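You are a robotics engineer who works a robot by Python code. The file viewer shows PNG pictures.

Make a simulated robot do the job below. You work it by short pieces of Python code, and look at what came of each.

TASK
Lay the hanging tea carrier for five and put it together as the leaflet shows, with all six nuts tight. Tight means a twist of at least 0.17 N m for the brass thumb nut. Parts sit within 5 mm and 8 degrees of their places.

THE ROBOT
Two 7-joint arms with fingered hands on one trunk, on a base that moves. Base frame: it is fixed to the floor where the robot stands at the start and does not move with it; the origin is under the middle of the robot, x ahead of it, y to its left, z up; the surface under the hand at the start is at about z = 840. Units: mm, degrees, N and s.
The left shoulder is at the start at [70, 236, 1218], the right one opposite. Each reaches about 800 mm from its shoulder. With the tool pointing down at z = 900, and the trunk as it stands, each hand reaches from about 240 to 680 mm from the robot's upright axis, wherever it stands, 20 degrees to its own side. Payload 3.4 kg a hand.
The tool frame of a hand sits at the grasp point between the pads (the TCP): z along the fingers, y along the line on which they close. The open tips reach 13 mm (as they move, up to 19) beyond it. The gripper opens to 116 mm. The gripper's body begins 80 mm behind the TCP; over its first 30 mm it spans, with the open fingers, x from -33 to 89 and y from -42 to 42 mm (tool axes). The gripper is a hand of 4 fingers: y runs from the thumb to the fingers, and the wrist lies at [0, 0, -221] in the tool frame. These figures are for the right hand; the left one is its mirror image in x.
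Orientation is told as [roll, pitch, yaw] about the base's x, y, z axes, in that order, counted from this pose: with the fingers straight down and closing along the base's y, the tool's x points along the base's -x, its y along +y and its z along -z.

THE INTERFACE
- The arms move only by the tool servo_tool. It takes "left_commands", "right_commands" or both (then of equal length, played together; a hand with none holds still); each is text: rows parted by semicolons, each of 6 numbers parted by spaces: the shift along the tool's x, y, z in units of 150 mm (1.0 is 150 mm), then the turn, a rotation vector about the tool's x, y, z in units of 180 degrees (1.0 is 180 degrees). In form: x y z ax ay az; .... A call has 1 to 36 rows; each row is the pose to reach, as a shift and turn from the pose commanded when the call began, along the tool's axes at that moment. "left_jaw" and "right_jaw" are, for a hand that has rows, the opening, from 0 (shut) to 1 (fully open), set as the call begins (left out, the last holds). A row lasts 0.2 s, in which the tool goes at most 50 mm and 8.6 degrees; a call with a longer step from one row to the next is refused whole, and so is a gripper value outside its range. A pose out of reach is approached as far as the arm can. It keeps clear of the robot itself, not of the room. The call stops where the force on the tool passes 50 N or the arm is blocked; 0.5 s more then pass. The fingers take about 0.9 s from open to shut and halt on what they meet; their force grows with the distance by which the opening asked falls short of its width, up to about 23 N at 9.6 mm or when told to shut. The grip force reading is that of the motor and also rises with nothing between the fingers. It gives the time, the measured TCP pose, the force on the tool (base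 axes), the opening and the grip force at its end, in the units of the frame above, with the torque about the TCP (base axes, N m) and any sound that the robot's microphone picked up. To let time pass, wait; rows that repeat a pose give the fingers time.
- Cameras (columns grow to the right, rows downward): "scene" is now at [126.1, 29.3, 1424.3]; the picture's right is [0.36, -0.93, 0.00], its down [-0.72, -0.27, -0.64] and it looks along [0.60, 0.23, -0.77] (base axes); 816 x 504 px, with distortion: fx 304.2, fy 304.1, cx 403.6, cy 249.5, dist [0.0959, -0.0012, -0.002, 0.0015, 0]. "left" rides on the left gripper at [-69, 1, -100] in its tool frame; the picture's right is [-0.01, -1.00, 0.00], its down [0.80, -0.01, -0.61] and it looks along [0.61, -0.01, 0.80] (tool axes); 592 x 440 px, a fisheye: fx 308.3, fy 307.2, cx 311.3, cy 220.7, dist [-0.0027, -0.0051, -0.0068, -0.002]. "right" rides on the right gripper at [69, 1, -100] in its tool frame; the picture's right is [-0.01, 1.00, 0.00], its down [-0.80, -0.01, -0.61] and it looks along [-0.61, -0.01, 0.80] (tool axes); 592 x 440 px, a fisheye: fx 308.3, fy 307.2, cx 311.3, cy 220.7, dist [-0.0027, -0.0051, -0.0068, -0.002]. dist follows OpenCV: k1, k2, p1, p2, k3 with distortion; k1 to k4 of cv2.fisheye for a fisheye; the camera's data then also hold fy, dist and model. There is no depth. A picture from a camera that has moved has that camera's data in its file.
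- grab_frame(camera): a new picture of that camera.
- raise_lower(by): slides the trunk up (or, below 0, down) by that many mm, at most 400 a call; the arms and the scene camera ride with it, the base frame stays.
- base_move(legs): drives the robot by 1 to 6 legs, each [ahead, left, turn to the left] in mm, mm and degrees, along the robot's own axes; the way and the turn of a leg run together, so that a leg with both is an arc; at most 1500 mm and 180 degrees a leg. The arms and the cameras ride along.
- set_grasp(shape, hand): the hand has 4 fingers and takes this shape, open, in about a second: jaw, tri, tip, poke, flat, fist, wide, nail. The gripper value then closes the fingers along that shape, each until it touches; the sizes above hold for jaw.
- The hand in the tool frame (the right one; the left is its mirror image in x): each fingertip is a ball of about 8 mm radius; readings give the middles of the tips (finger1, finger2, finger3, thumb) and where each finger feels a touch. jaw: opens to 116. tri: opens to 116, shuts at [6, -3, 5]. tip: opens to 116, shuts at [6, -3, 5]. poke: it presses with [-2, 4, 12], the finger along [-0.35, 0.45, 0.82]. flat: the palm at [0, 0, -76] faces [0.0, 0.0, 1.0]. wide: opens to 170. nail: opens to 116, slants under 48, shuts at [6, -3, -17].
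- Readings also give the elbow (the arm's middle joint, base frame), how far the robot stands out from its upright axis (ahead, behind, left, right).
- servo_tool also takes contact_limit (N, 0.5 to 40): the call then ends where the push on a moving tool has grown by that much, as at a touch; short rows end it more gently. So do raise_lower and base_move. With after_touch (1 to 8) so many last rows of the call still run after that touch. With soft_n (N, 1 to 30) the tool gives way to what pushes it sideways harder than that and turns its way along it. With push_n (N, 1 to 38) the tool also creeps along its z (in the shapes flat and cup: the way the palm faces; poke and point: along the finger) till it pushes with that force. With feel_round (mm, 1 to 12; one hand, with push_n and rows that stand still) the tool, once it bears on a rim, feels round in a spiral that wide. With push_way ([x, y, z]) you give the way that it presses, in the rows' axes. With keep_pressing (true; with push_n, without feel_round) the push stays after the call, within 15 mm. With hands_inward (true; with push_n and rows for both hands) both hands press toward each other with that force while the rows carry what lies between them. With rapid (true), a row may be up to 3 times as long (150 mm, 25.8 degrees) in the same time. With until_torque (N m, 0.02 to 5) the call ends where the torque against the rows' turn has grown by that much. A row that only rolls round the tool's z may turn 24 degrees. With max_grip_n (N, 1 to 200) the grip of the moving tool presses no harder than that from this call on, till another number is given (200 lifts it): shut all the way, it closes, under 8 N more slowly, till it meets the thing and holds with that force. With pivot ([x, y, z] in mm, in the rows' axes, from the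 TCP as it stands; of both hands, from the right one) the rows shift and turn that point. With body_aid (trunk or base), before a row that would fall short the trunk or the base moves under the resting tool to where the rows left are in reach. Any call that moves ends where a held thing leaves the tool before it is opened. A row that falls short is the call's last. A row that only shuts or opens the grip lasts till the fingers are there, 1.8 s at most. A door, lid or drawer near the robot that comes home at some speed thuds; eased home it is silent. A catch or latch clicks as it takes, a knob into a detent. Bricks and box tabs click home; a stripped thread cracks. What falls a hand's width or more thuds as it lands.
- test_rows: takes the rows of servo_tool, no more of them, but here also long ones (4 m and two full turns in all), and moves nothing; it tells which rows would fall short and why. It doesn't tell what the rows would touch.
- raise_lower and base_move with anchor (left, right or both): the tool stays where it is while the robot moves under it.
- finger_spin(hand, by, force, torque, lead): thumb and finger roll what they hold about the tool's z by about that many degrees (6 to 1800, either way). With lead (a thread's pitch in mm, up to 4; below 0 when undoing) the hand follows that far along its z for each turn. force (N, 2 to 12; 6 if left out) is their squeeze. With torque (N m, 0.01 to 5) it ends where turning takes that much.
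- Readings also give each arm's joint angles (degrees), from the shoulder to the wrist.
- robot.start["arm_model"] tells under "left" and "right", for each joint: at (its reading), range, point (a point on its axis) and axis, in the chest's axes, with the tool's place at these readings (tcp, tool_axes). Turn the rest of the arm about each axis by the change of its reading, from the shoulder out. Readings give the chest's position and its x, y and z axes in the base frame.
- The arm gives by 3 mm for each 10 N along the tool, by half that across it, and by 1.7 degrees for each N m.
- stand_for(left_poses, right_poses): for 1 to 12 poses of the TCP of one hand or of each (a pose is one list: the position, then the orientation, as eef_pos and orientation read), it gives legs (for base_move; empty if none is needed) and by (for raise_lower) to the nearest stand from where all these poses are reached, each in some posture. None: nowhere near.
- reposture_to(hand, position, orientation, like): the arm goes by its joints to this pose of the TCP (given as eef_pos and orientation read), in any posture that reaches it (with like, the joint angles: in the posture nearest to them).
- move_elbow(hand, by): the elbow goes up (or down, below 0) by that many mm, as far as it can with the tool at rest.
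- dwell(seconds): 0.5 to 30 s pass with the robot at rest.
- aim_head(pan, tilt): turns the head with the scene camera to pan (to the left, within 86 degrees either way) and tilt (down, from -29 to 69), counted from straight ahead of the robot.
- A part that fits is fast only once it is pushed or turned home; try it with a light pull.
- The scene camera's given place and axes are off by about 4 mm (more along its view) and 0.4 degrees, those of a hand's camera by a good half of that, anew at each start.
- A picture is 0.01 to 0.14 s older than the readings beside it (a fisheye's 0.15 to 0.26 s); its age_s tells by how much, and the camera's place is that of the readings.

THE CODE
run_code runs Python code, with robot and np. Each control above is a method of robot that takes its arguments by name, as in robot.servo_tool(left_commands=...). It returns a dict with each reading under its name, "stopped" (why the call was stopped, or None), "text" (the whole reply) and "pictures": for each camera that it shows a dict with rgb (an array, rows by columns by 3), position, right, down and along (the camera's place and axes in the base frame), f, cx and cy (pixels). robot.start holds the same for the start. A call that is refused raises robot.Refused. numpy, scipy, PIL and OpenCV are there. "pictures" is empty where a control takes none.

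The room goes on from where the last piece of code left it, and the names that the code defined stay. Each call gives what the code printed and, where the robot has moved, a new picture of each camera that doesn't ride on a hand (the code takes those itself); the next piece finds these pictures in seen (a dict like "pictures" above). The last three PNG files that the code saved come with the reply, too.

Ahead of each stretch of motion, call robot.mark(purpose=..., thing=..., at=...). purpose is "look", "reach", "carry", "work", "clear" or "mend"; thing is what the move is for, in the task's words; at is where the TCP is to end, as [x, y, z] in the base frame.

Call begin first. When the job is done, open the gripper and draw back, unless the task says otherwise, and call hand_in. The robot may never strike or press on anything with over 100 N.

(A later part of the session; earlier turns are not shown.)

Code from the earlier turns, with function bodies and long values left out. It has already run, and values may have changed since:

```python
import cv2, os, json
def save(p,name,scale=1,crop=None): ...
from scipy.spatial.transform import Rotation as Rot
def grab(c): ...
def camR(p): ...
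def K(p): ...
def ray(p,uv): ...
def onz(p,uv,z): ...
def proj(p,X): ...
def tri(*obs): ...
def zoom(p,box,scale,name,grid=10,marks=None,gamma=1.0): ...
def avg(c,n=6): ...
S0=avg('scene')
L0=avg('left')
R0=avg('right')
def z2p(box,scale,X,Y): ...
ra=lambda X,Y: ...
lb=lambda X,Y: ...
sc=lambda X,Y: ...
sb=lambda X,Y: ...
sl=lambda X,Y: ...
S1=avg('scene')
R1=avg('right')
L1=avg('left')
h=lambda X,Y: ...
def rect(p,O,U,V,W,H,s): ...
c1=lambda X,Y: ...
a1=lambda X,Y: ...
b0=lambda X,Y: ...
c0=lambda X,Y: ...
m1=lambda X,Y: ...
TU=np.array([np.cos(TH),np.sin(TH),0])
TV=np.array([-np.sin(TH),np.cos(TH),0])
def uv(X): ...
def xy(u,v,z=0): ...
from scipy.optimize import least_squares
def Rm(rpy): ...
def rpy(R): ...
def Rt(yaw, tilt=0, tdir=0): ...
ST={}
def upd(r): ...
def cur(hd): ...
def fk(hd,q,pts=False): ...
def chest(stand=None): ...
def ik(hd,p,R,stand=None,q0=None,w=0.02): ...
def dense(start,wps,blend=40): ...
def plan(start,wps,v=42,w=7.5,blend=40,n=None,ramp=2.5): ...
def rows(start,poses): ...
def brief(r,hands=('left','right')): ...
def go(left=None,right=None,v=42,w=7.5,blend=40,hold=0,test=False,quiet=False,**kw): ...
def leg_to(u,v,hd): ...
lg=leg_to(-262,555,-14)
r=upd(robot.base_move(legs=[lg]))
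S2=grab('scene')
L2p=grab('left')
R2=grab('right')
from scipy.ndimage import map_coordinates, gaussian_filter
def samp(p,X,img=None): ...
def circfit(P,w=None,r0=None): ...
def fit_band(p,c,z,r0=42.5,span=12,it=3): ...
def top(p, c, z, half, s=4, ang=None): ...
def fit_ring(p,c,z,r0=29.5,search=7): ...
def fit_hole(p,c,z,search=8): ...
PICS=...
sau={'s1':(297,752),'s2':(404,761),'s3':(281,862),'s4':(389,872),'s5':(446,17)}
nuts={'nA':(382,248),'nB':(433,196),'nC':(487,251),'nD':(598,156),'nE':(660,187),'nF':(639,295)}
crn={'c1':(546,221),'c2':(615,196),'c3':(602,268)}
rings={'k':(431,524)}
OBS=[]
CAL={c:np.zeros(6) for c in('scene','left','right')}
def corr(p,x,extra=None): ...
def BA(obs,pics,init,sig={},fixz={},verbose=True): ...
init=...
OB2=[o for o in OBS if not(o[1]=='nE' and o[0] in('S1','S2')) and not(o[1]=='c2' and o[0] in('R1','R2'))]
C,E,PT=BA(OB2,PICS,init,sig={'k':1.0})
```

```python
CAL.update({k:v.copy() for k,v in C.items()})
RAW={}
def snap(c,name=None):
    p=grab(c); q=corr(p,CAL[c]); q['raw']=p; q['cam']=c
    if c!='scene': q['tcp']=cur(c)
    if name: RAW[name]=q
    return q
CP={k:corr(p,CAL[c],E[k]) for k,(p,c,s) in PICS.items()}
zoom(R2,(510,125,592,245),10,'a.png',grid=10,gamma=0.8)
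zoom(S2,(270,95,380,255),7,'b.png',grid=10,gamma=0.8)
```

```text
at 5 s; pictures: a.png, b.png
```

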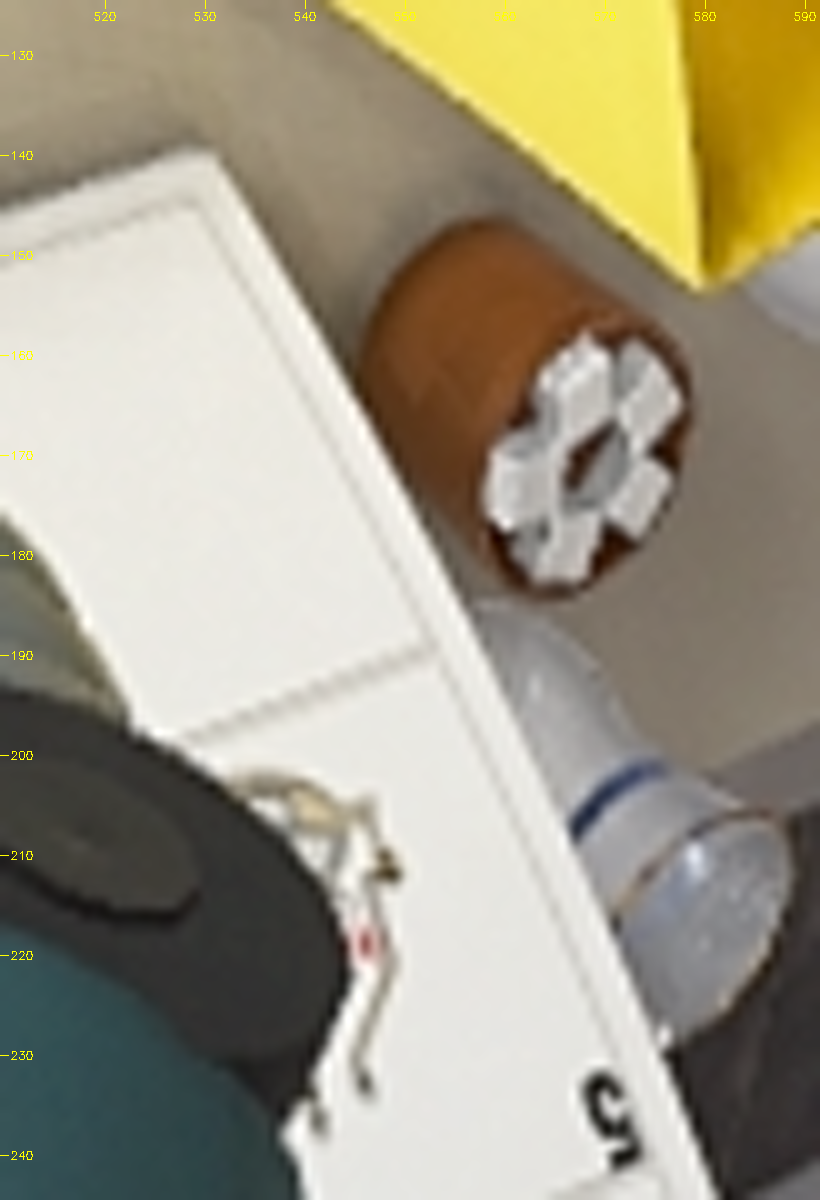

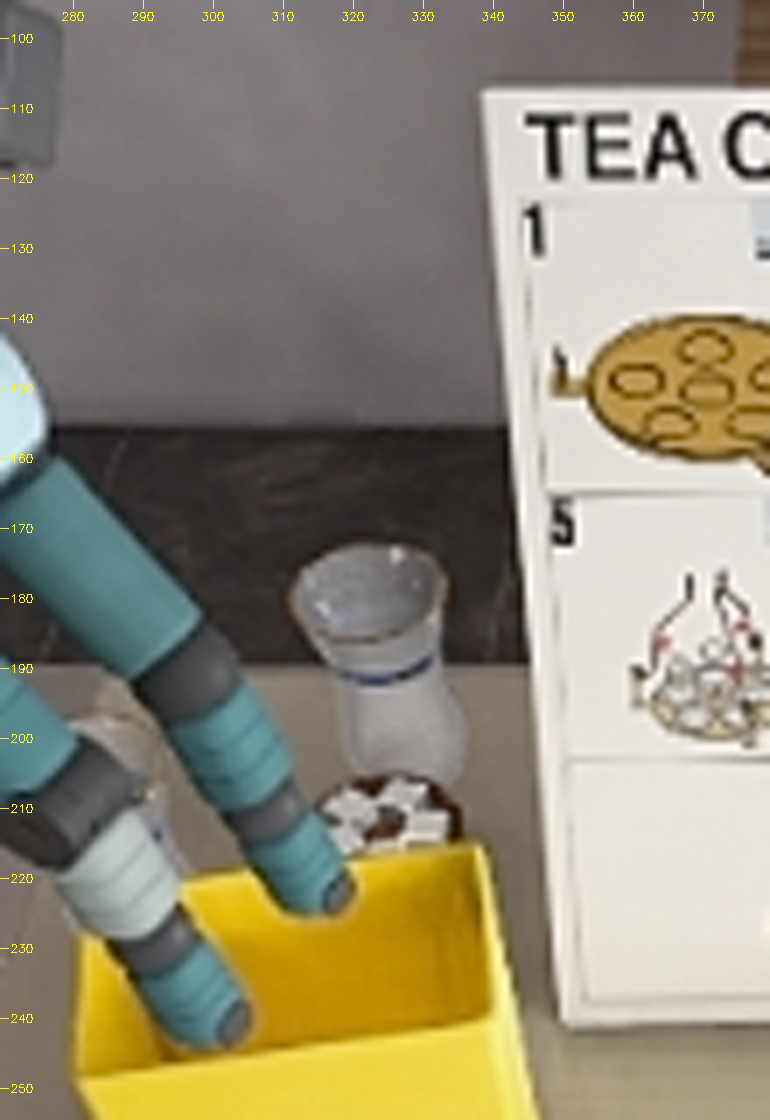

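```python
r2=lambda X,Y: z2p((510,125),10,X,Y); s2=lambda X,Y: z2p((270,95),7,X,Y)
for n,ob in [('bowl top',[('R2',r2(588,462)),('S2',s2(391,824)),('S1',c1(517,411))]),('L2 rim',[('R2',r2(697,925)),('S2',s2(369,592)),('S1',c1(588,146))]),('L1 rim',[('S1',c1(214,268)),('S0',sl(742,70))]),
  ('leafBL',[('R2',r2(208,148)),('S2',s2(563,1025)),('S1',c1(645,708))]),('leafTL',[('S2',s2(482,91)),('S1',h(898,192))]),('bin FR',[('R2',r2(703,295)),('S2',s2(482,846)),('S1',c1(608,448))])]:
    X,e=tri(*[(CP[k],o) for k,o in ob]); print(n,X,e,uv(X))
def circ(c,r,z,n=36):
    t=np.linspace(0,2*np.pi,n,endpoint=False); return np.c_[c[0]+r*np.cos(t),c[1]+r*np.sin(t),np.full(n,z)]
X,e=tri((CP['R2'],r2(588,462)),(CP['S2'],s2(391,824)),(CP['S1'],c1(517,411)))
zoom(R2,(530,135,592,195),14,'a.png',marks=proj(CP['R2'],np.r_[circ(X,26,X[2]),circ(X,26,840)]))
```

```text
bowl top [649.8 827.6 894.1] [0.5 1.5 1.9] [428.7 726.5 894.1]
L2 rim [725.5 847.2 935. ] [0.1 0.3 0.4] [506.4 735.  935. ]
L1 rim [630.5 921.  925.9] [0.8 0.8] [422.8 821.7 925.9]
leafBL [601.6 759.  848.8] [1.5 0.4 1.3] [371.1 665.4 848.8]
leafTL [ 767.5  787.1 1098.3] [0.1 0.1] [ 539.3  669.5 1098.3]
bin FR [562.9 756.3 975.6] [1.7 0.9 0.9] [332.4 668.3 975.6]
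at 5 s; pictures: a.png
```

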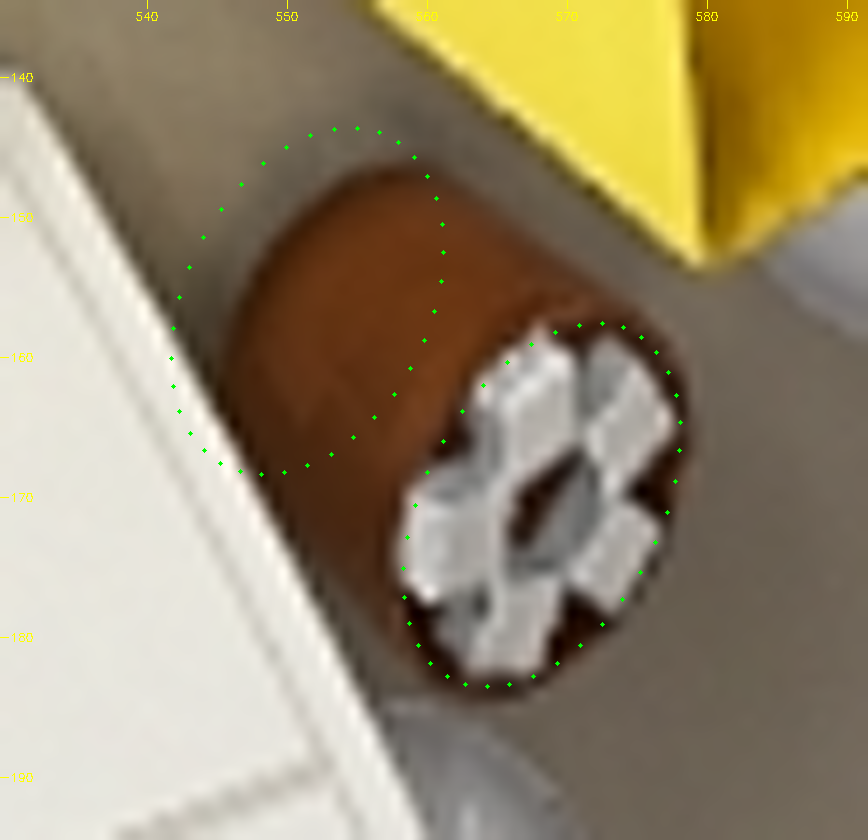

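```python
robot.mark(purpose='reach',thing='sugar bowl',at=[656,830,872])
r=upd(robot.raise_lower(by=65)); brief(r)
RB=Rt(8.2,12,8.2)
wl=[(xy(330,752,1090),Rt(4,8,8.2),80),(xy(412,745,985),RB)]
wr=[(np.array([420,150,1160.]),Rt(0),100),(np.array([430,30,1060.]),Rt(8))]
t=go(left=wl,right=wr,test=True)
```

```text
left pos [406.0, 792.5, 1188.4] rpy [-0.1, 0.1, -13.8] F [0.0, 0.2, 0.3] T [0.0, 0.02, 0.02] w 116.0 gf 0.1 q [61.5, 79.7, -34.3, 126.1, -77.1, 115.0, -43.2]
right pos [444.7, 423.1, 1216.5] rpy [-0.2, 0.1, -13.8] F [-0.1, 0.3, -1.8] T [0.03, 0.01, 0.04] w 116.0 gf 0.0 q [92.8, 13.1, -65.8, 80.9, 88.7, -114.9, -22.0]
t 6.6 chest z 1287.4 stopped: None []
13 rows: every row is in reach
left fingertips at the last pose, as now bent (base frame): [[639.0, 912.0, 985.0], [602.0, 907.0, 977.0], [621.0, 776.0, 977.0], [657.0, 782.0, 985.0]]
right fingertips at the last pose, as now bent (base frame): [[401.0, 92.0, 1055.0], [438.0, 98.0, 1056.0], [457.0, -33.0, 1055.0], [419.0, -38.0, 1055.0]]
at 7 s; pictures: scene
```

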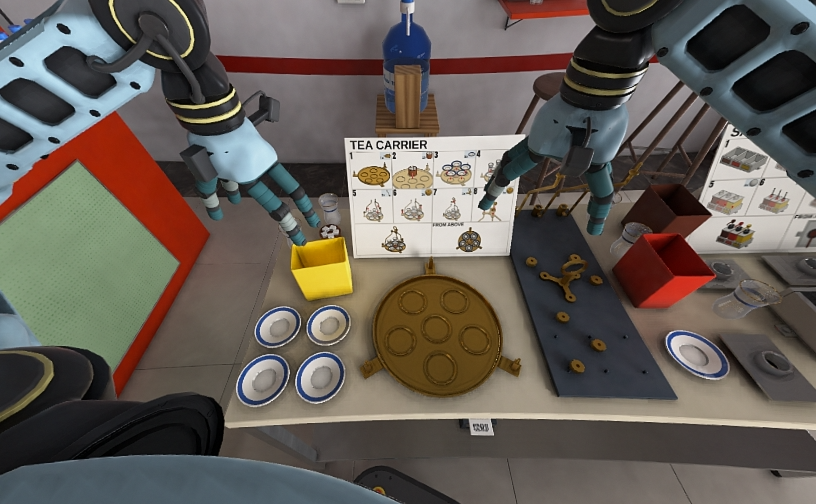

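```python
S3=snap('scene','S3')
r=go(left=wl,right=wr,left_jaw=0.6)
print(r['left_fingertips'])
L3=snap('left','L3'); R3=snap('right','R3'); S4=snap('scene','S4')
save(L3,'a.png',2); zoom(S4,(230,90,400,300),6,'b.png'); save(R3,'c.png',2)
```

```text
left pos [630.9, 845.4, 985.8] rpy [0.1, -12.0, 7.9] F [0.2, -1.4, 0.0] T [0.01, -0.01, 0.0] w 68.9 gf 0.0 q [53.0, 59.3, -51.7, 80.7, -115.9, 82.5, -53.0]
right pos [427.3, 31.2, 1059.6] rpy [0.3, -0.2, 7.9] F [-0.1, 0.1, -0.3] T [0.01, 0.02, 0.04] w 116.0 gf 0.1 q [87.2, 56.3, -85.7, 68.3, 88.0, -91.0, -99.8]
t 10.5 chest z 1283.5 stopped: None ["left joints allow a turn about the tool's z of: [120.0, -250.0]", "right joints allow a turn about the tool's z of: [270.0, -70.0]"]
[[-19.3, 43.2, 5.1], [19.1, 43.1, 5.0], [19.2, -41.0, 4.4], [-19.0, -43.1, 4.9]]
at 11 s; pictures: scene, a.png, b.png, c.png
```

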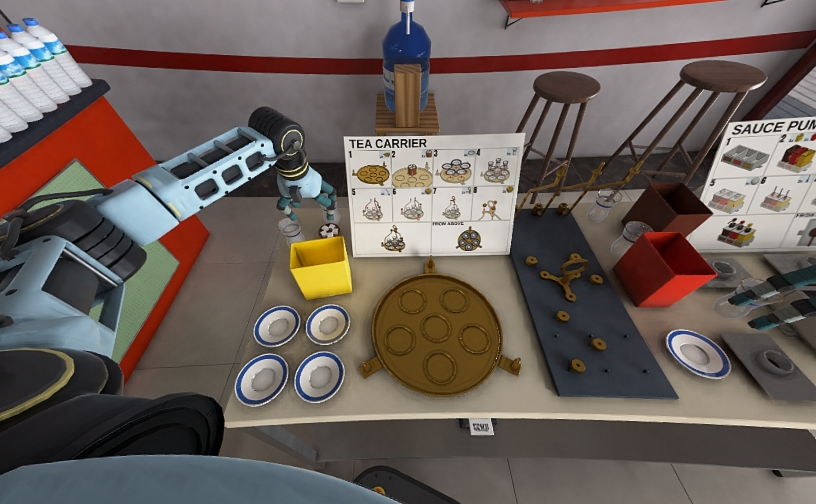

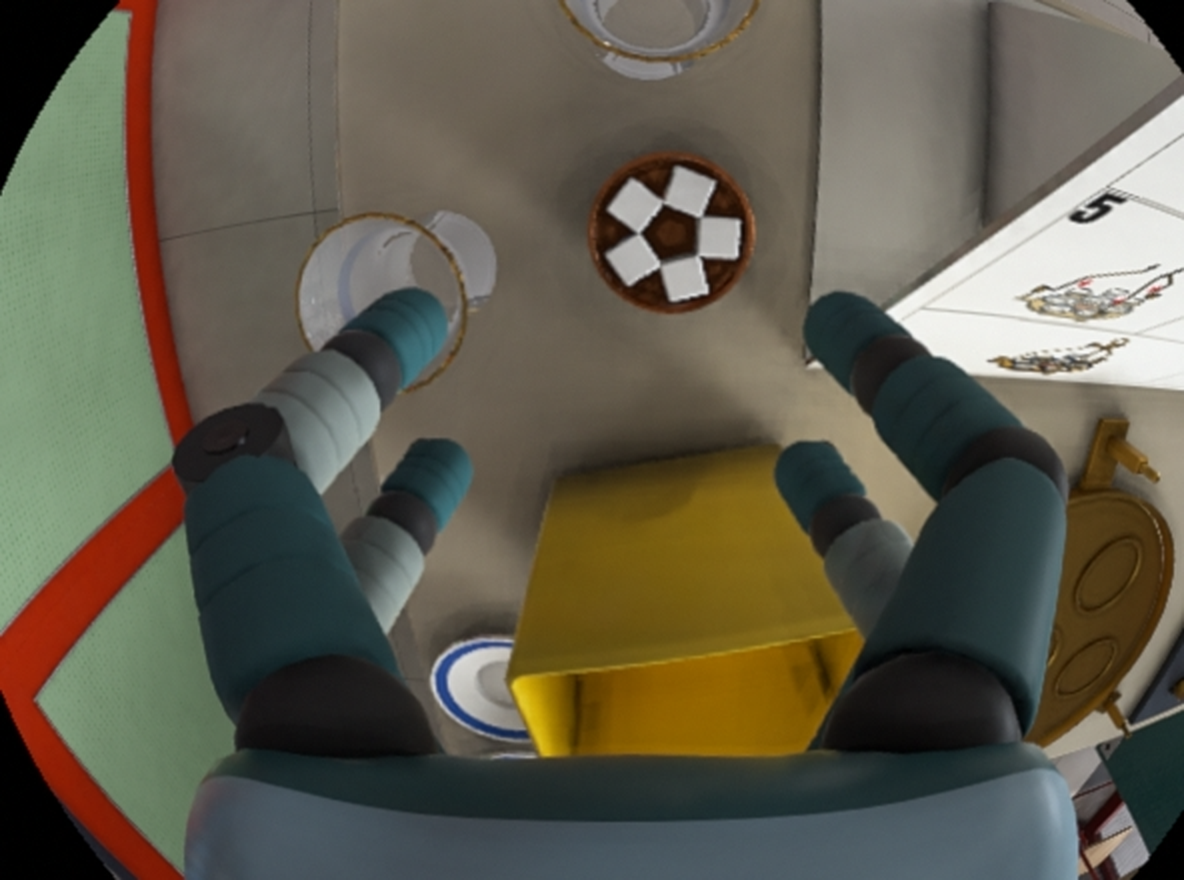

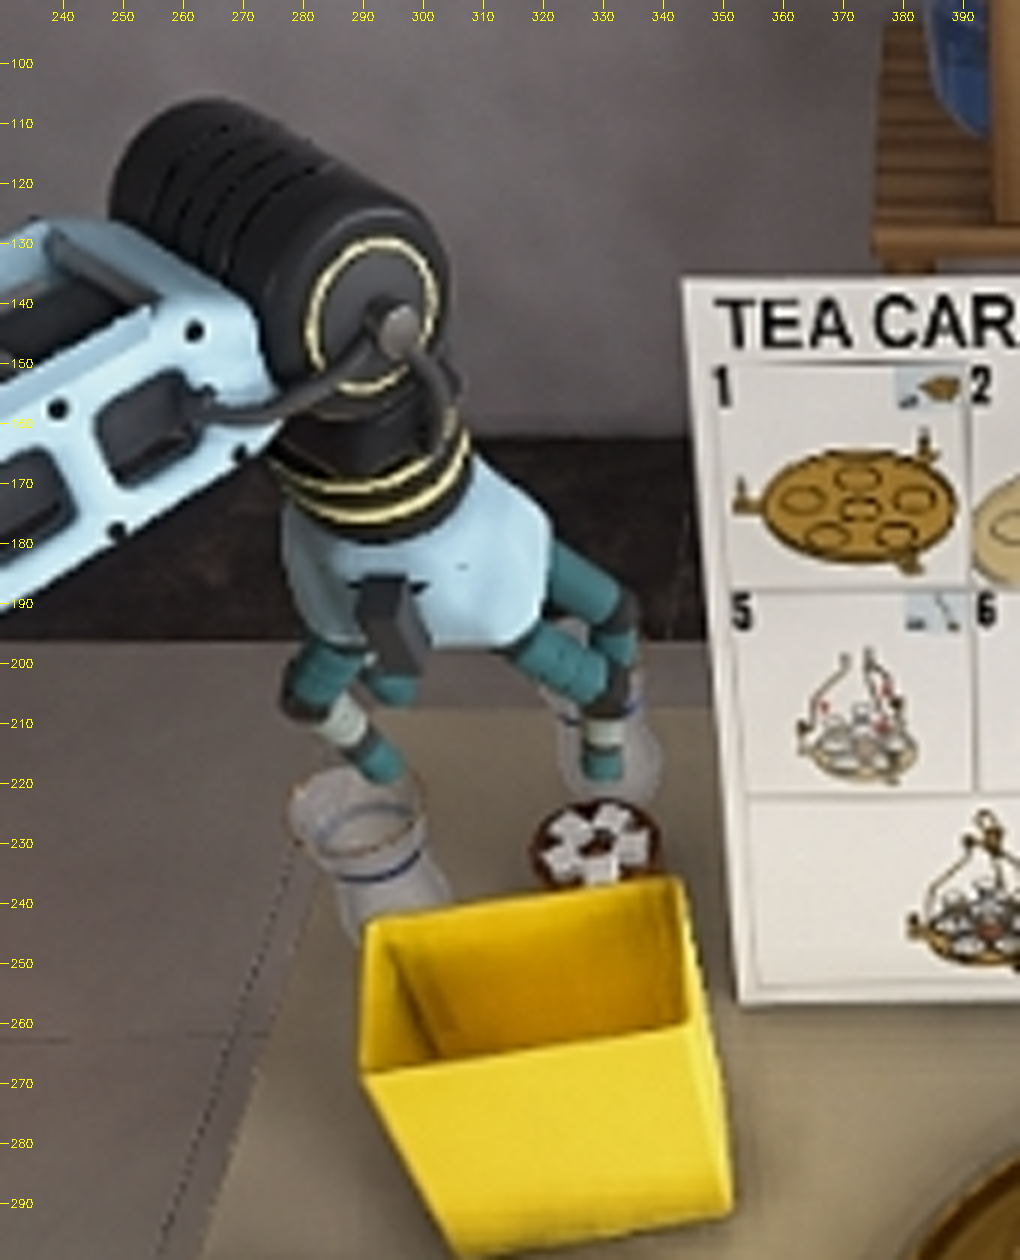

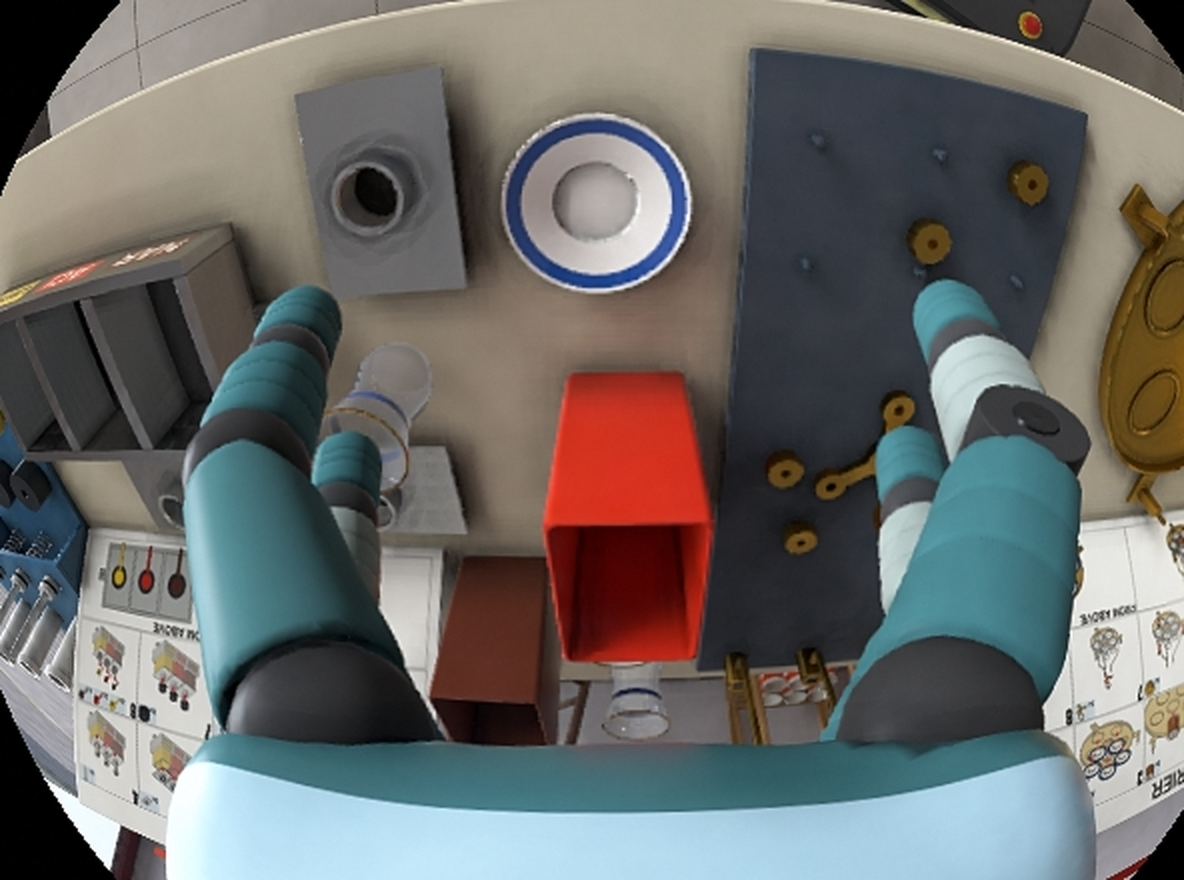

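```python
def intool(p):
    q=dict(p); t,R=p['tcp']; q['position']=R.T@(np.array(p['position'])-t)
    for k in('right','down','along'): q[k]=R.T@np.array(p[k])
    return q
def onplane(p,px,n,d):
    D=ray(p,px); o=np.array(p['position']); n=np.array(n,float); t=(d-o@n)/(D@n); return o+D*t[:,None]
T3=intool(L3); print(T3['position'])
print('near fingers x=-19: tip, dip, knuckle, base, outer',onplane(T3,[h(412,322),h(365,368),h(245,470),h(325,730),h(176,465),h(838,326),h(890,372),h(1000,490),h(925,720),h(1066,490)],[1,0,0],-19))
print('cap',onplane(T3,[h(228,440)],[1,0,0],-31))
print(proj(T3,r['left_fingertips'])*2)
s4=lambda X,Y: z2p((230,90),6,X,Y)
zoom(L3,(130,0,440,220),5,'a.png',grid=20)
```

```text
[-67.    1.2 -99.3]
near fingers x=-19: tip, dip, knuckle, base, outer [[-19.   39.7  -0.9]
 [-19.   43.  -17.4]
 [-19.   52.4 -43.8]
 [-19.   26.8 -78.7]
 [-19.   66.3 -43.3]
 [-19.  -38.7  -0.5]
 [-19.  -43.2 -16.7]
 [-19.  -49.5 -46.3]
 [-19.  -26.4 -77.3]
 [-19.  -61.9 -46.7]]
cap [[-31.   44.8 -52.7]]
[[403.6 306.8]
 [434.6 461.5]
 [806.9 467.5]
 [850.4 314.2]]
at 11 s; pictures: a.png
```

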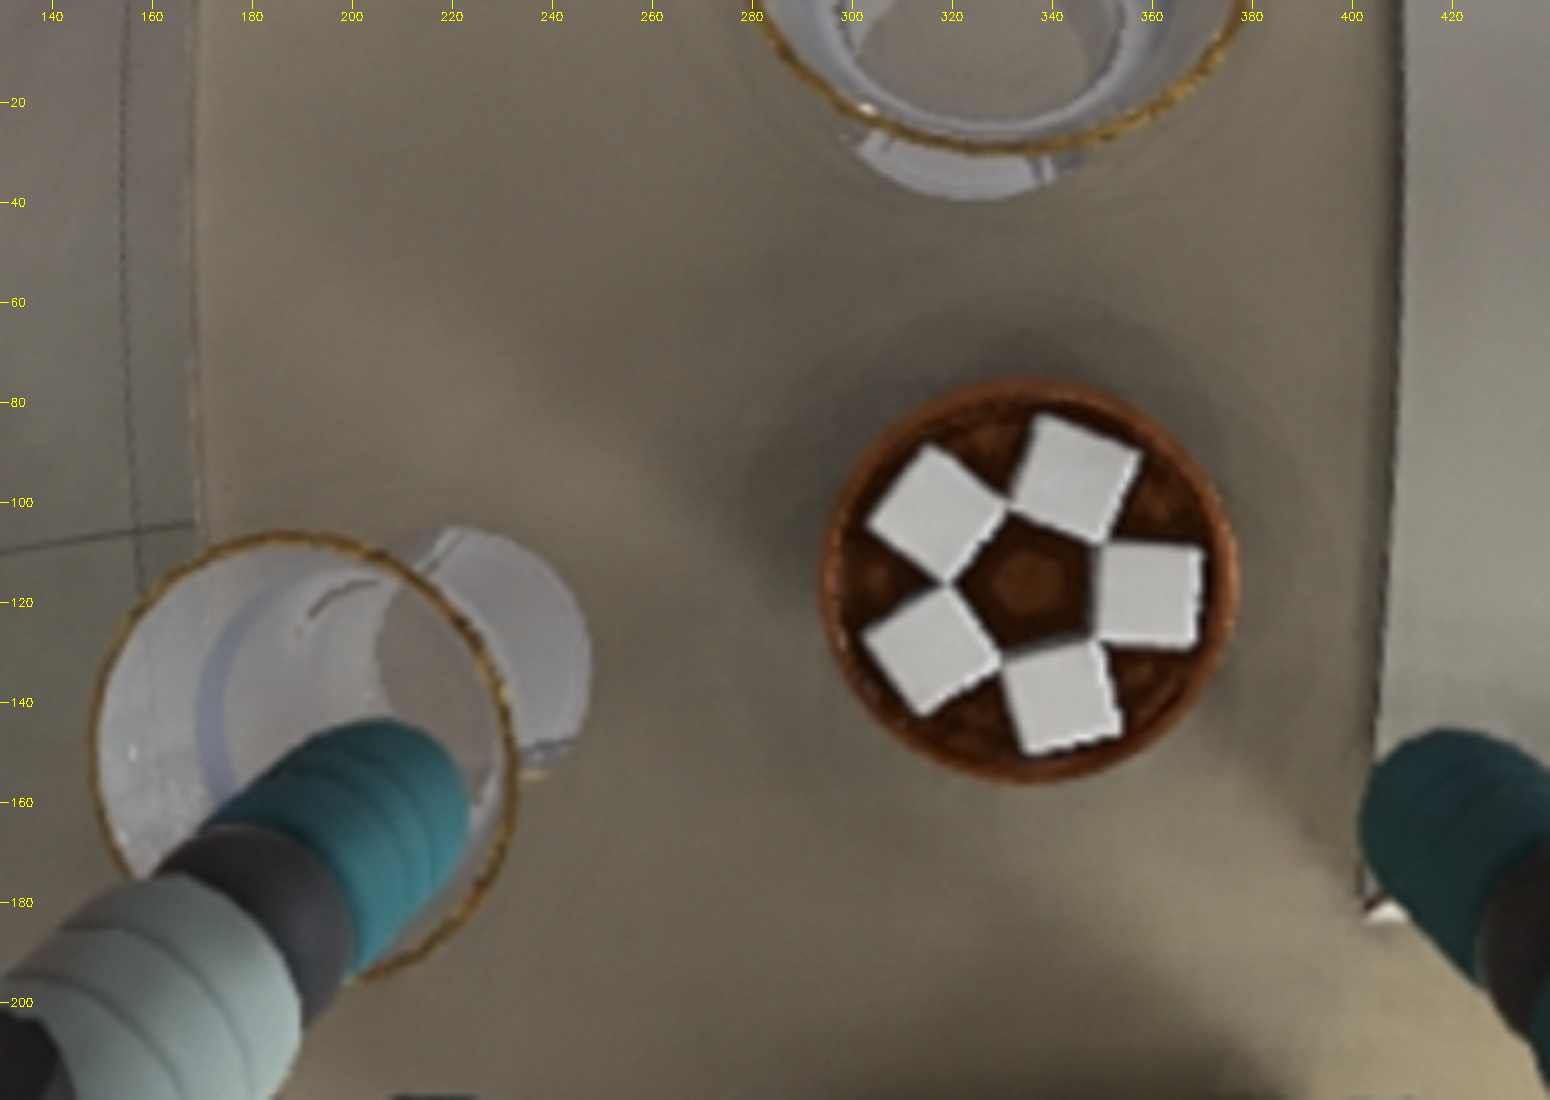

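```python
l3=lambda X,Y: z2p((130,0),5,X,Y)
bowl_px=[l3(820,585),l3(1240,578),l3(1030,378),l3(1030,786),l3(880,440),l3(1178,435),l3(1180,722),l3(880,727)]
g1_px=[l3(93,745),l3(293,536),l3(514,765),l3(150,596),l3(465,625),l3(365,978),l3(135,895),l3(470,900)]
g2_px=[l3(762,3),l3(850,103),l3(1010,150),l3(1150,112),l3(1238,5)]
def rimfit(p,px,z,r0=None): return circfit(onz(p,px,z)[:,:2],r0=r0)
for z in (880,885,890): print('bowl',z,rimfit(L3,bowl_px,z)[0])
X,e=tri((L3,l3(1030,582)),(S4,s4(596,846))); print('bowl',X,e,uv(X))
for z in (920,925,930,935): print('g1',z,rimfit(L3,g1_px,z)[0],'g2',rimfit(L3,g2_px,z)[0])
g=rimfit(L3,g1_px,926)[0]; X,e=tri((L3,proj(L3,[g[0],g[1],926])[0]),(S4,s4(356,813)),(CP['S1'],c1(214,268))); print('L1',X,e,uv(X))
g=rimfit(L3,g2_px,926)[0]; X,e=tri((L3,proj(L3,[g[0],g[1],926])[0]),(CP['S2'],s2(369,592)),(CP['S1'],c1(588,146))); print('L2',X,e,uv(X))
print('leaflet edge', uv(onz(L3,l3(1365,918),843)), uv(onz(L3,l3(1404,10),843)))
X,e=tri((L3,h(513,680)),(S4,s4(368,920))); print('bin FL',X,e,uv(X))
print('bin far bottom',uv(onz(L3,h(557,478),840)),uv(onz(L3,h(778,446),840)))
```

```text
bowl 880 [655.5 832.9  29.4]
bowl 885 [655.9 833.4  28.8]
bowl 890 [656.4 833.8  28.1]
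bowl [656.3 833.6 885. ] [0.1 0.1] [435.9 731.5 885. ]
g1 920 [626.4 922.7  28.9] g2 [736.1 852.1  27.8]
g1 925 [627.8 920.7  28.1] g2 [734.4 852.1  27. ]
g1 930 [629.2 918.7  27.3] g2 [732.7 852.1  26.2]
g1 935 [630.5 916.8  26.5] g2 [731.  852.1  25.4]
L1 [627.8 920.5 925.5] [0.1 1.4 1.4] [420.1 821.5 925.5]
L2 [733.7 851.5 928.2] [0.7 0.4 0.4] [515.1 738.2 928.2]
leaflet edge [374.6 666.6 843. ] [535.6 668.2 843. ]
bin FL [532.  866.  971.2] [1.3 1.3] [317.5 781.2 971.2]
bin far bottom [316.  778.9 840. ] [333.8 674.3 840. ]
at 11 s; pictures: none, as the robot has not moved
```

```python
def hand_pts(hd,opening):
    y=opening/2+8; out=[]
    def seg(a,b,ra,rb,n=5):
        for t in np.linspace(0,1,n): out.append(np.r_[np.array(a)*(1-t)+np.array(b)*t,ra*(1-t)+rb*t])
    for sx in(-19,19):
        for sy in(-1,1):
            ky=53 if sy>0 else 51
            tip=(sx,sy*y,5); kn=(sx,sy*ky,-44); dip=(sx,sy*(0.6*y+0.4*ky-3),-17)
            seg((sx,sy*27,-78),kn,13,13); seg(kn,dip,12,9.5); seg(dip,tip,9,8)
            for z in(-90,-110): out.append([sx*0.8,sy*26,z,19])
    s=-1 if hd=='left' else 1
    seg((s*50,0,-105),(s*72,0,-100),15,20,3); seg((s*75,0,-110),(s*75,0,-125),16,12,2)
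    seg((-s*40,0,-85),(-s*40,0,-105),14,14,2)
    seg((0,0,-130),(0,0,-221),38,55,5)
    return np.array(out,float)
def d_glass(P,c,z0=840):
    prof=np.array([[0,0],[20,0],[23,15],[23,25],[19.5,48],[21,62],[28.5,86],[0,86]],float)
    q=np.c_[np.hypot(P[:,0]-c[0],P[:,1]-c[1]),P[:,2]-z0]; d=np.full(len(P),1e9)
    for a,b in zip(prof[:-1],prof[1:]):
        t=np.clip((q-a)@(b-a)/((b-a)@(b-a)),0,1); d=np.minimum(d,np.linalg.norm(q-a-t[:,None]*(b-a),axis=1))
    ins=(q[:,1]<86)&(q[:,0]<np.interp(q[:,1],prof[1:-1,1],prof[1:-1,0]))
    return np.where(ins,-d,d)
def d_box(P,c,ax,half):
    q=np.abs((P-c)@np.array(ax).T)-half
    return np.linalg.norm(np.maximum(q,0),axis=1)+np.minimum(q.max(1),0)
lb_=xy(372,459,843); lt_=xy(539,459,1098); lv=(lt_-lb_)/np.linalg.norm(lt_-lb_)
d_leaf=lambda P:d_box(P,(lb_+lt_)/2,[lv,TV,np.cross(lv,TV)],np.array([153,209,3]))
ya=(xy(333.8,672)-xy(317,781)); ya/=np.linalg.norm(ya); yb=np.cross([0,0,1],ya)
d_ybin=lambda P:d_box(P,(xy(333.8,672,905)+xy(317,781,905))/2-yb*34,[ya,yb,[0,0,1]],np.array([56,34,66]))
BOWL=np.array([656.0,833.5]); GL1=np.array([627.8,920.7]); GL2=np.array([734.5,852.0])
def clear(hd,p,R,op,obst):
    H=hand_pts(hd,op); P=p+H[:,:3]@R.T
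    return np.array([(f(P)-H[:,3]).min() for f in obst])
obst=[lambda P:d_glass(P,GL1),lambda P:d_glass(P,GL2),d_leaf,d_ybin]
res=[]
for yaw in range(-90,130,8):
    for tilt in(8,14,20,26):
        for td in range(-60,70,15):
            R=Rt(yaw,tilt,td)
            if abs(R[2,1])>0.15: continue
            p=np.r_[BOWL,872]-R[:,2]*3
            c=np.min([clear('left',p-R[:,2]*s,R,66,obst) for s in(0,10,20,30,45,60,80,100)],0)
            res.append((c.min(),yaw,tilt,td,c))
res.sort(key=lambda x:-x[0])
for x in res[:14]: print(x, ik('left',np.r_[BOWL,875],Rt(*x[1:4]))[0][3].round())
print([x for x in res if x[1]==6 and x[3]==0])
```

```text
(np.float64(2.2596497705639607), -34, 8, -45, array([ 4.2,  2.3,  6.9, 38.5])) 43.0
(np.float64(2.130820279987354), -34, 8, -30, array([ 4.1,  2.1,  5.2, 35.2])) 47.0
(np.float64(1.5063727153918762), -34, 8, -15, array([ 4.7,  1.8,  1.5, 32.8])) 49.0
(np.float64(1.4882164243130447), -34, 8, -60, array([ 4.9,  1.5,  7.6, 42.2])) 38.0
(np.float64(1.4207322517403806), -50, 20, -30, array([ 4.8,  1.4, 12.9, 15.4])) 62.0
(np.float64(1.1807133030450938), 126, 20, -30, array([ 5.1,  1.2, 20.8, 13.3])) 62.0
(np.float64(0.8133182112273367), 54, 8, 0, array([ 0.8,  5.3,  2.8, 35.9])) 51.0
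(np.float64(0.5877040616329836), -42, 14, -30, array([ 5.2,  0.6,  5. , 26.1])) 56.0
(np.float64(0.19426062020067825), 62, 8, 15, array([ 9. ,  0.2,  3.4, 31.4])) 51.0
(np.float64(0.16636610417708653), 62, 8, 30, array([10.6,  0.8,  0.2, 31.7])) 49.0
(np.float64(0.08033907019712494), -42, 14, -45, array([ 4.2,  0.1,  9.8, 31.3])) 50.0
(np.float64(-0.11589936009405122), 54, 8, 15, array([ 2.6,  6.5, -0.1, 35.2])) 51.0
(np.float64(-0.4829947958650287), 102, 8, 0, array([25.9, -0.5, 15.9, 28.4])) 51.0
(np.float64(-0.5352135573484791), -34, 14, -15, array([-0.5,  7.1,  5.7, 23.5])) 59.0
[(np.float64(-1.8682628351093076), 6, 20, 0, array([-1.9, 38.5,  1.7, 17.7])), (np.float64(-2.8995387853015018), 6, 14, 0, array([-2.9, 38.1,  1.1, 30.6])), (np.float64(-4.756843834793784), 6, 8, 0, array([-4.8, 36.3,  0.3, 42.4])), (np.float64(-4.99154571674949), 6, 26, 0, array([-5. , 39.1,  2. ,  4.1]))]
at 11 s; pictures: none, as the robot has not moved
```

```python
robot.mark(purpose='reach',thing='fifth saucer',at=[445,20,855])
r=upd(robot.set_grasp(shape='tip',hand='right')); brief(r,['right']); print(r['right_fingertips'])
R4=snap('right','R4'); S5=snap('scene','S5')
save(R4,'a.png',2); zoom(S5,(690,240,816,380),6,'b.png')
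```

```text
right pos [427.4, 31.3, 1059.6] rpy [0.2, -0.2, 7.8] F [0.2, 0.7, 0.1] T [-0.01, -0.03, 0.02] w 116.0 gf 0.0 q [87.2, 56.3, -85.7, 68.2, 88.0, -91.0, -99.8]
t 11.4 chest z 1283.5 stopped: None []
[[18.6, 66.5, 5.6], [-18.8, 66.0, 5.0], [-18.7, -65.9, 5.5], [18.5, -66.3, 4.4]]
at 11 s; pictures: scene, a.png, b.png
```

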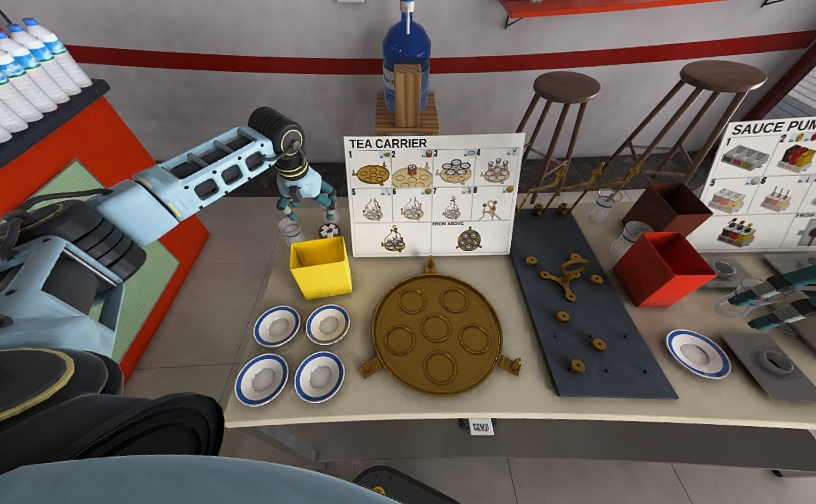

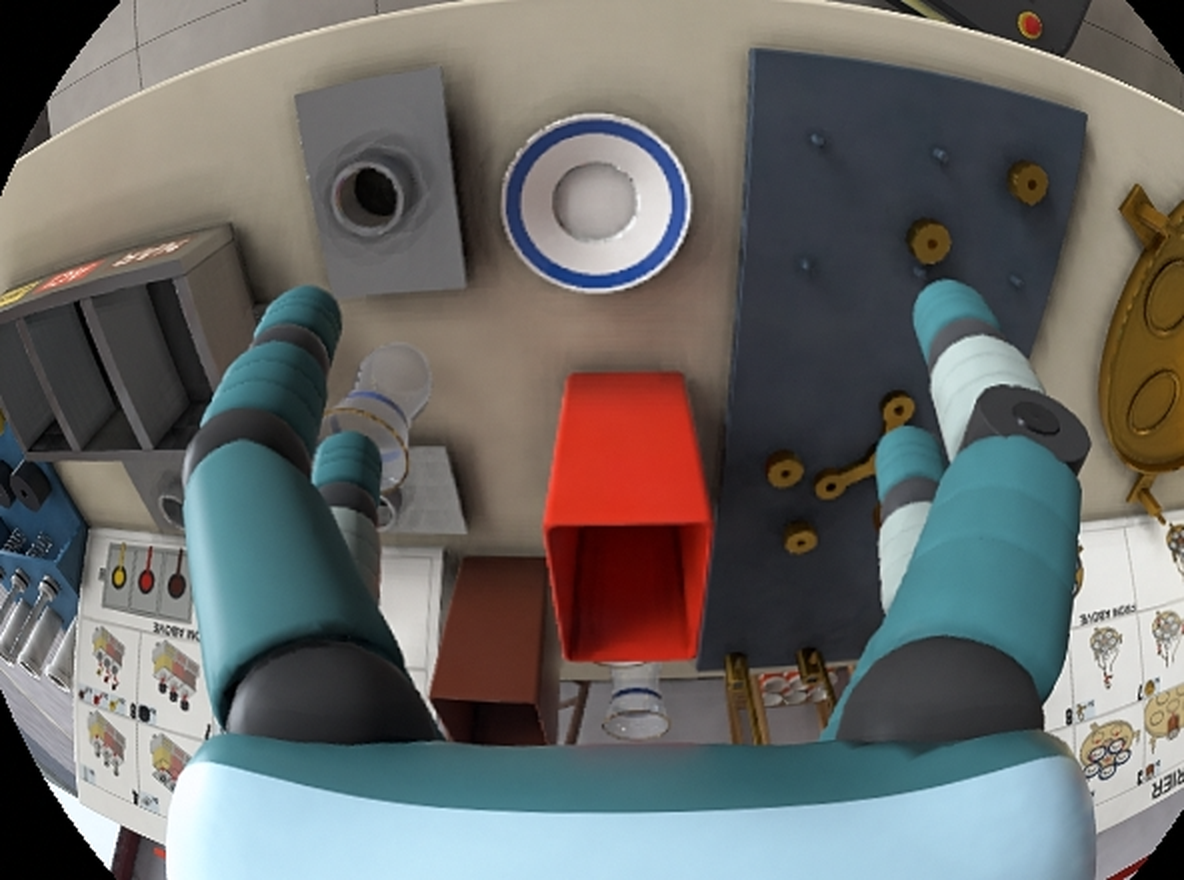

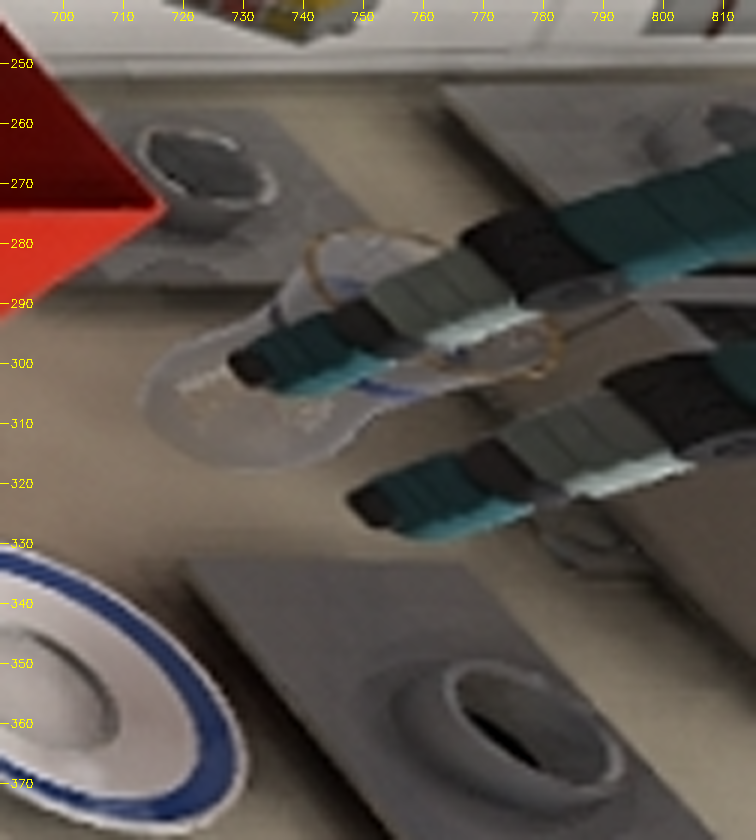

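```python
def knuckle(y):
    d=np.hypot(y-27,83); a=np.arccos(np.clip((43**2+d*d-50.5**2)/(2*43*d),-1,1))+np.arctan2(y-27,83)
    return 27+43*np.sin(a),-78+43*np.cos(a)
def hand_pts(hd,opening):
    y=opening/2+8; ky,kz=knuckle(y); out=[]
    def seg(a,b,ra,rb,n=5):
        for t in np.linspace(0,1,n): out.append(np.r_[np.array(a)*(1-t)+np.array(b)*t,ra*(1-t)+rb*t])
    for sx in(-19,19):
        for sy in(-1,1):
            tip=(sx,sy*y,5); kn=(sx,sy*(ky-1),kz)
            seg((sx,sy*27,-78),kn,13,12.5,6); seg(kn,tip,11,8,8)
            for z in(-90,-110): out.append([sx*0.8,sy*26,z,19])
    s=-1 if hd=='left' else 1
    seg((s*50,0,-105),(s*72,0,-100),15,20,3); seg((s*75,0,-110),(s*75,0,-125),16,12,2)
    seg((-s*40,0,-85),(-s*40,0,-105),14,14,2)
    seg((0,0,-130),(0,0,-221),38,55,5)
    return np.array(out,float)
from scipy.optimize import minimize
def d_bowl(P): return d_box(np.c_[np.hypot(P[:,0]-BOWL[0],P[:,1]-BOWL[1]),0*P[:,0],P[:,2]],np.array([0,0,862.5]),np.eye(3),np.array([28.7,1,22.5]))
def ev(x,full=False):
    yaw,ty,tx,dx,dy=x
    R=Rm([0,0,yaw])@Rot.from_euler('yx',[ty,tx],degrees=True).as_matrix()
    c0_=np.r_[BOWL,872]+R[:,0]*dx+R[:,1]*dy; p=c0_-R[:,2]*5
    op=55+2*abs(dy)+abs(dx)
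    c=np.min([clear('left',p-R[:,2]*s,R,op,obst) for s in(0,8,16,25,35,45,60,80,100)],0)
    w=p-R[:,2]*221; reach=np.linalg.norm(w-(xy(-111,754,1284)))
    if full: return p,R,op,c,reach
    return -c.min()+max(0,reach-566)+max(0,abs(tx)-8)+max(0,abs(dx)-5)+max(0,abs(dy)-4)
out=[]
for y0 in(-50,-30,8,55,100,125):
    for t0 in(-12,12):
        s=minimize(ev,[y0,t0,0,0,0],method='Nelder-Mead',options=dict(maxfev=350,initial_simplex=np.array([y0,t0,0,0,0])+np.r_[np.zeros((1,5)),np.diag([8,8,6,2,2])]))
        p,R,op,c,re=ev(s.x,True); out.append((s.fun,s.x)); print(round(-s.fun,1),s.x,'op',round(op),c,round(re),R[:,2]*100)
```

```text
5.7 [-47.  -14.6  -8.    3.5  -1.9] op 62 [ 5.7  5.7  6.8 13.3] 524 [ 27.   -9.2 -95.8]
4.5 [-44.7 -12.7  -6.5   5.    1.1] op 62 [ 4.5  4.5  4.7 19.8] 531 [ 23.4  -7.7 -96.9]
4.1 [-31.3  -6.3   1.6   0.   -0.2] op 55 [ 4.1  4.1  4.8 41.4] 563 [  8.   -8.1 -99.4]
4.0 [-31.6  -4.4  -1.    2.3   0.7] op 59 [ 4.   4.   4.  38.8] 562 [  7.4  -2.6 -99.7]
2.2 [  9.7 -12.7   1.8   0.   -0.2] op 55 [ 2.2 39.1  2.2 32.3] 533 [ 22.1   0.7 -97.5]
1.2 [12.  -5.5  2.4  3.7  0. ] op 59 [ 1.2 37.   1.2 42.5] 554 [ 10.3  -2.1 -99.4]
6.0 [57.6 -5.   8.   1.5  4. ] op 64 [ 6.1  6.3  6.  28.7] 541 [ 16.4  -0.  -98.6]
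5.3 [56.9 -3.1  8.   2.6  0.4] op 58 [ 5.3  5.3  5.3 33.8] 547 [ 14.6  -3.1 -98.9]
1.8 [ 99.9 -12.2  14.6  -5.    3.5] op 67 [41.8  8.5  8.6  8.5] 531 [ 20.7  25.  -94.6]
3.2 [104.4  -7.3  13.7  -1.9   4. ] op 65 [36.6  8.9  8.9 13.4] 533 [ 19.6  18.1 -96.4]
3.2 [103.7  -2.5  13.6  -0.6   4. ] op 64 [30.3  8.8 15.3 14.4] 529 [ 21.8   9.8 -97.1]
6.6 [140.6   7.5   8.   -5.    4. ] op 68 [ 6.6  6.6  8.3 17.3] 533 [ 18.8   2.4 -98.2]
at 11 s; pictures: none, as the robot has not moved
```

```python
def pathclear(hd,wps,op,obst,blend=40):
    ps,rs=dense(cur(hd),wps,blend); M=rs.as_matrix()
    return np.min([clear(hd,p,R,op,obst) for p,R in zip(ps[::3],M[::3])],0)
pB,RB,op,c,re=ev([57,-4,7,2,1.0],True); print(pB,rpy(RB),op,c,re)
op=57
wl=[(pB-RB[:,2]*60,RB,25),(pB,RB)]
print(pathclear('left',wl,op,obst+[d_bowl]))
t=go(left=wl,test=True)
```

```text
[653.4 832.4 876.7] [-7.  -4.  57.5] 59.0 [ 5.7  5.2  4.4 33.6] 547.2951288464475
[ 5.6  5.3  4.5 33.7  1.1]
11 rows: every row is in reach
left fingertips at the last pose, as now bent (base frame): [[626.0, 870.0, 868.0], [606.0, 838.0, 866.0], [677.0, 792.0, 876.0], [698.0, 824.0, 879.0]]
at 11 s; pictures: scene
```

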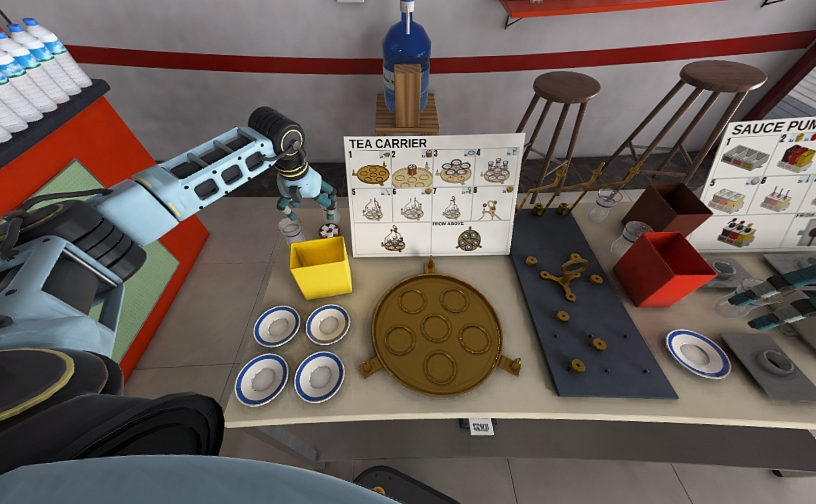

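```python
robot.mark(purpose='reach',thing='sugar bowl',at=list(pB))
r=go(left=[(pB-RB[:,2]*50,RB)],left_jaw=60/116); print(r['left_fingertips'])
print('target',pB-RB[:,2]*50)
L4=snap('left','L4')
zoom(L4,(60,0,560,400),3,'a.png',grid=40,marks=proj(L4,np.r_[circ(BOWL,28.7,885),circ(GL1,28,925),circ(GL2,28,925)]))
```

```text
left pos [644.6, 831.4, 927.1] rpy [-7.1, -3.8, 57.6] F [-0.5, 0.5, 0.2] T [0.0, 0.0, -0.04] w 59.7 gf 0.1 q [50.7, 48.9, -49.2, 65.3, -118.5, 79.7, -10.7]
t 13.8 chest z 1283.5 stopped: None ["left joints allow a turn about the tool's z of: [160.0, -190.0]"]
[[-19.5, 37.6, 4.7], [19.6, 37.8, 4.3], [18.9, -38.1, 3.4], [-18.7, -38.0, 5.0]]
target [646.4 832.8 926.2]
at 14 s; pictures: scene, a.png
```

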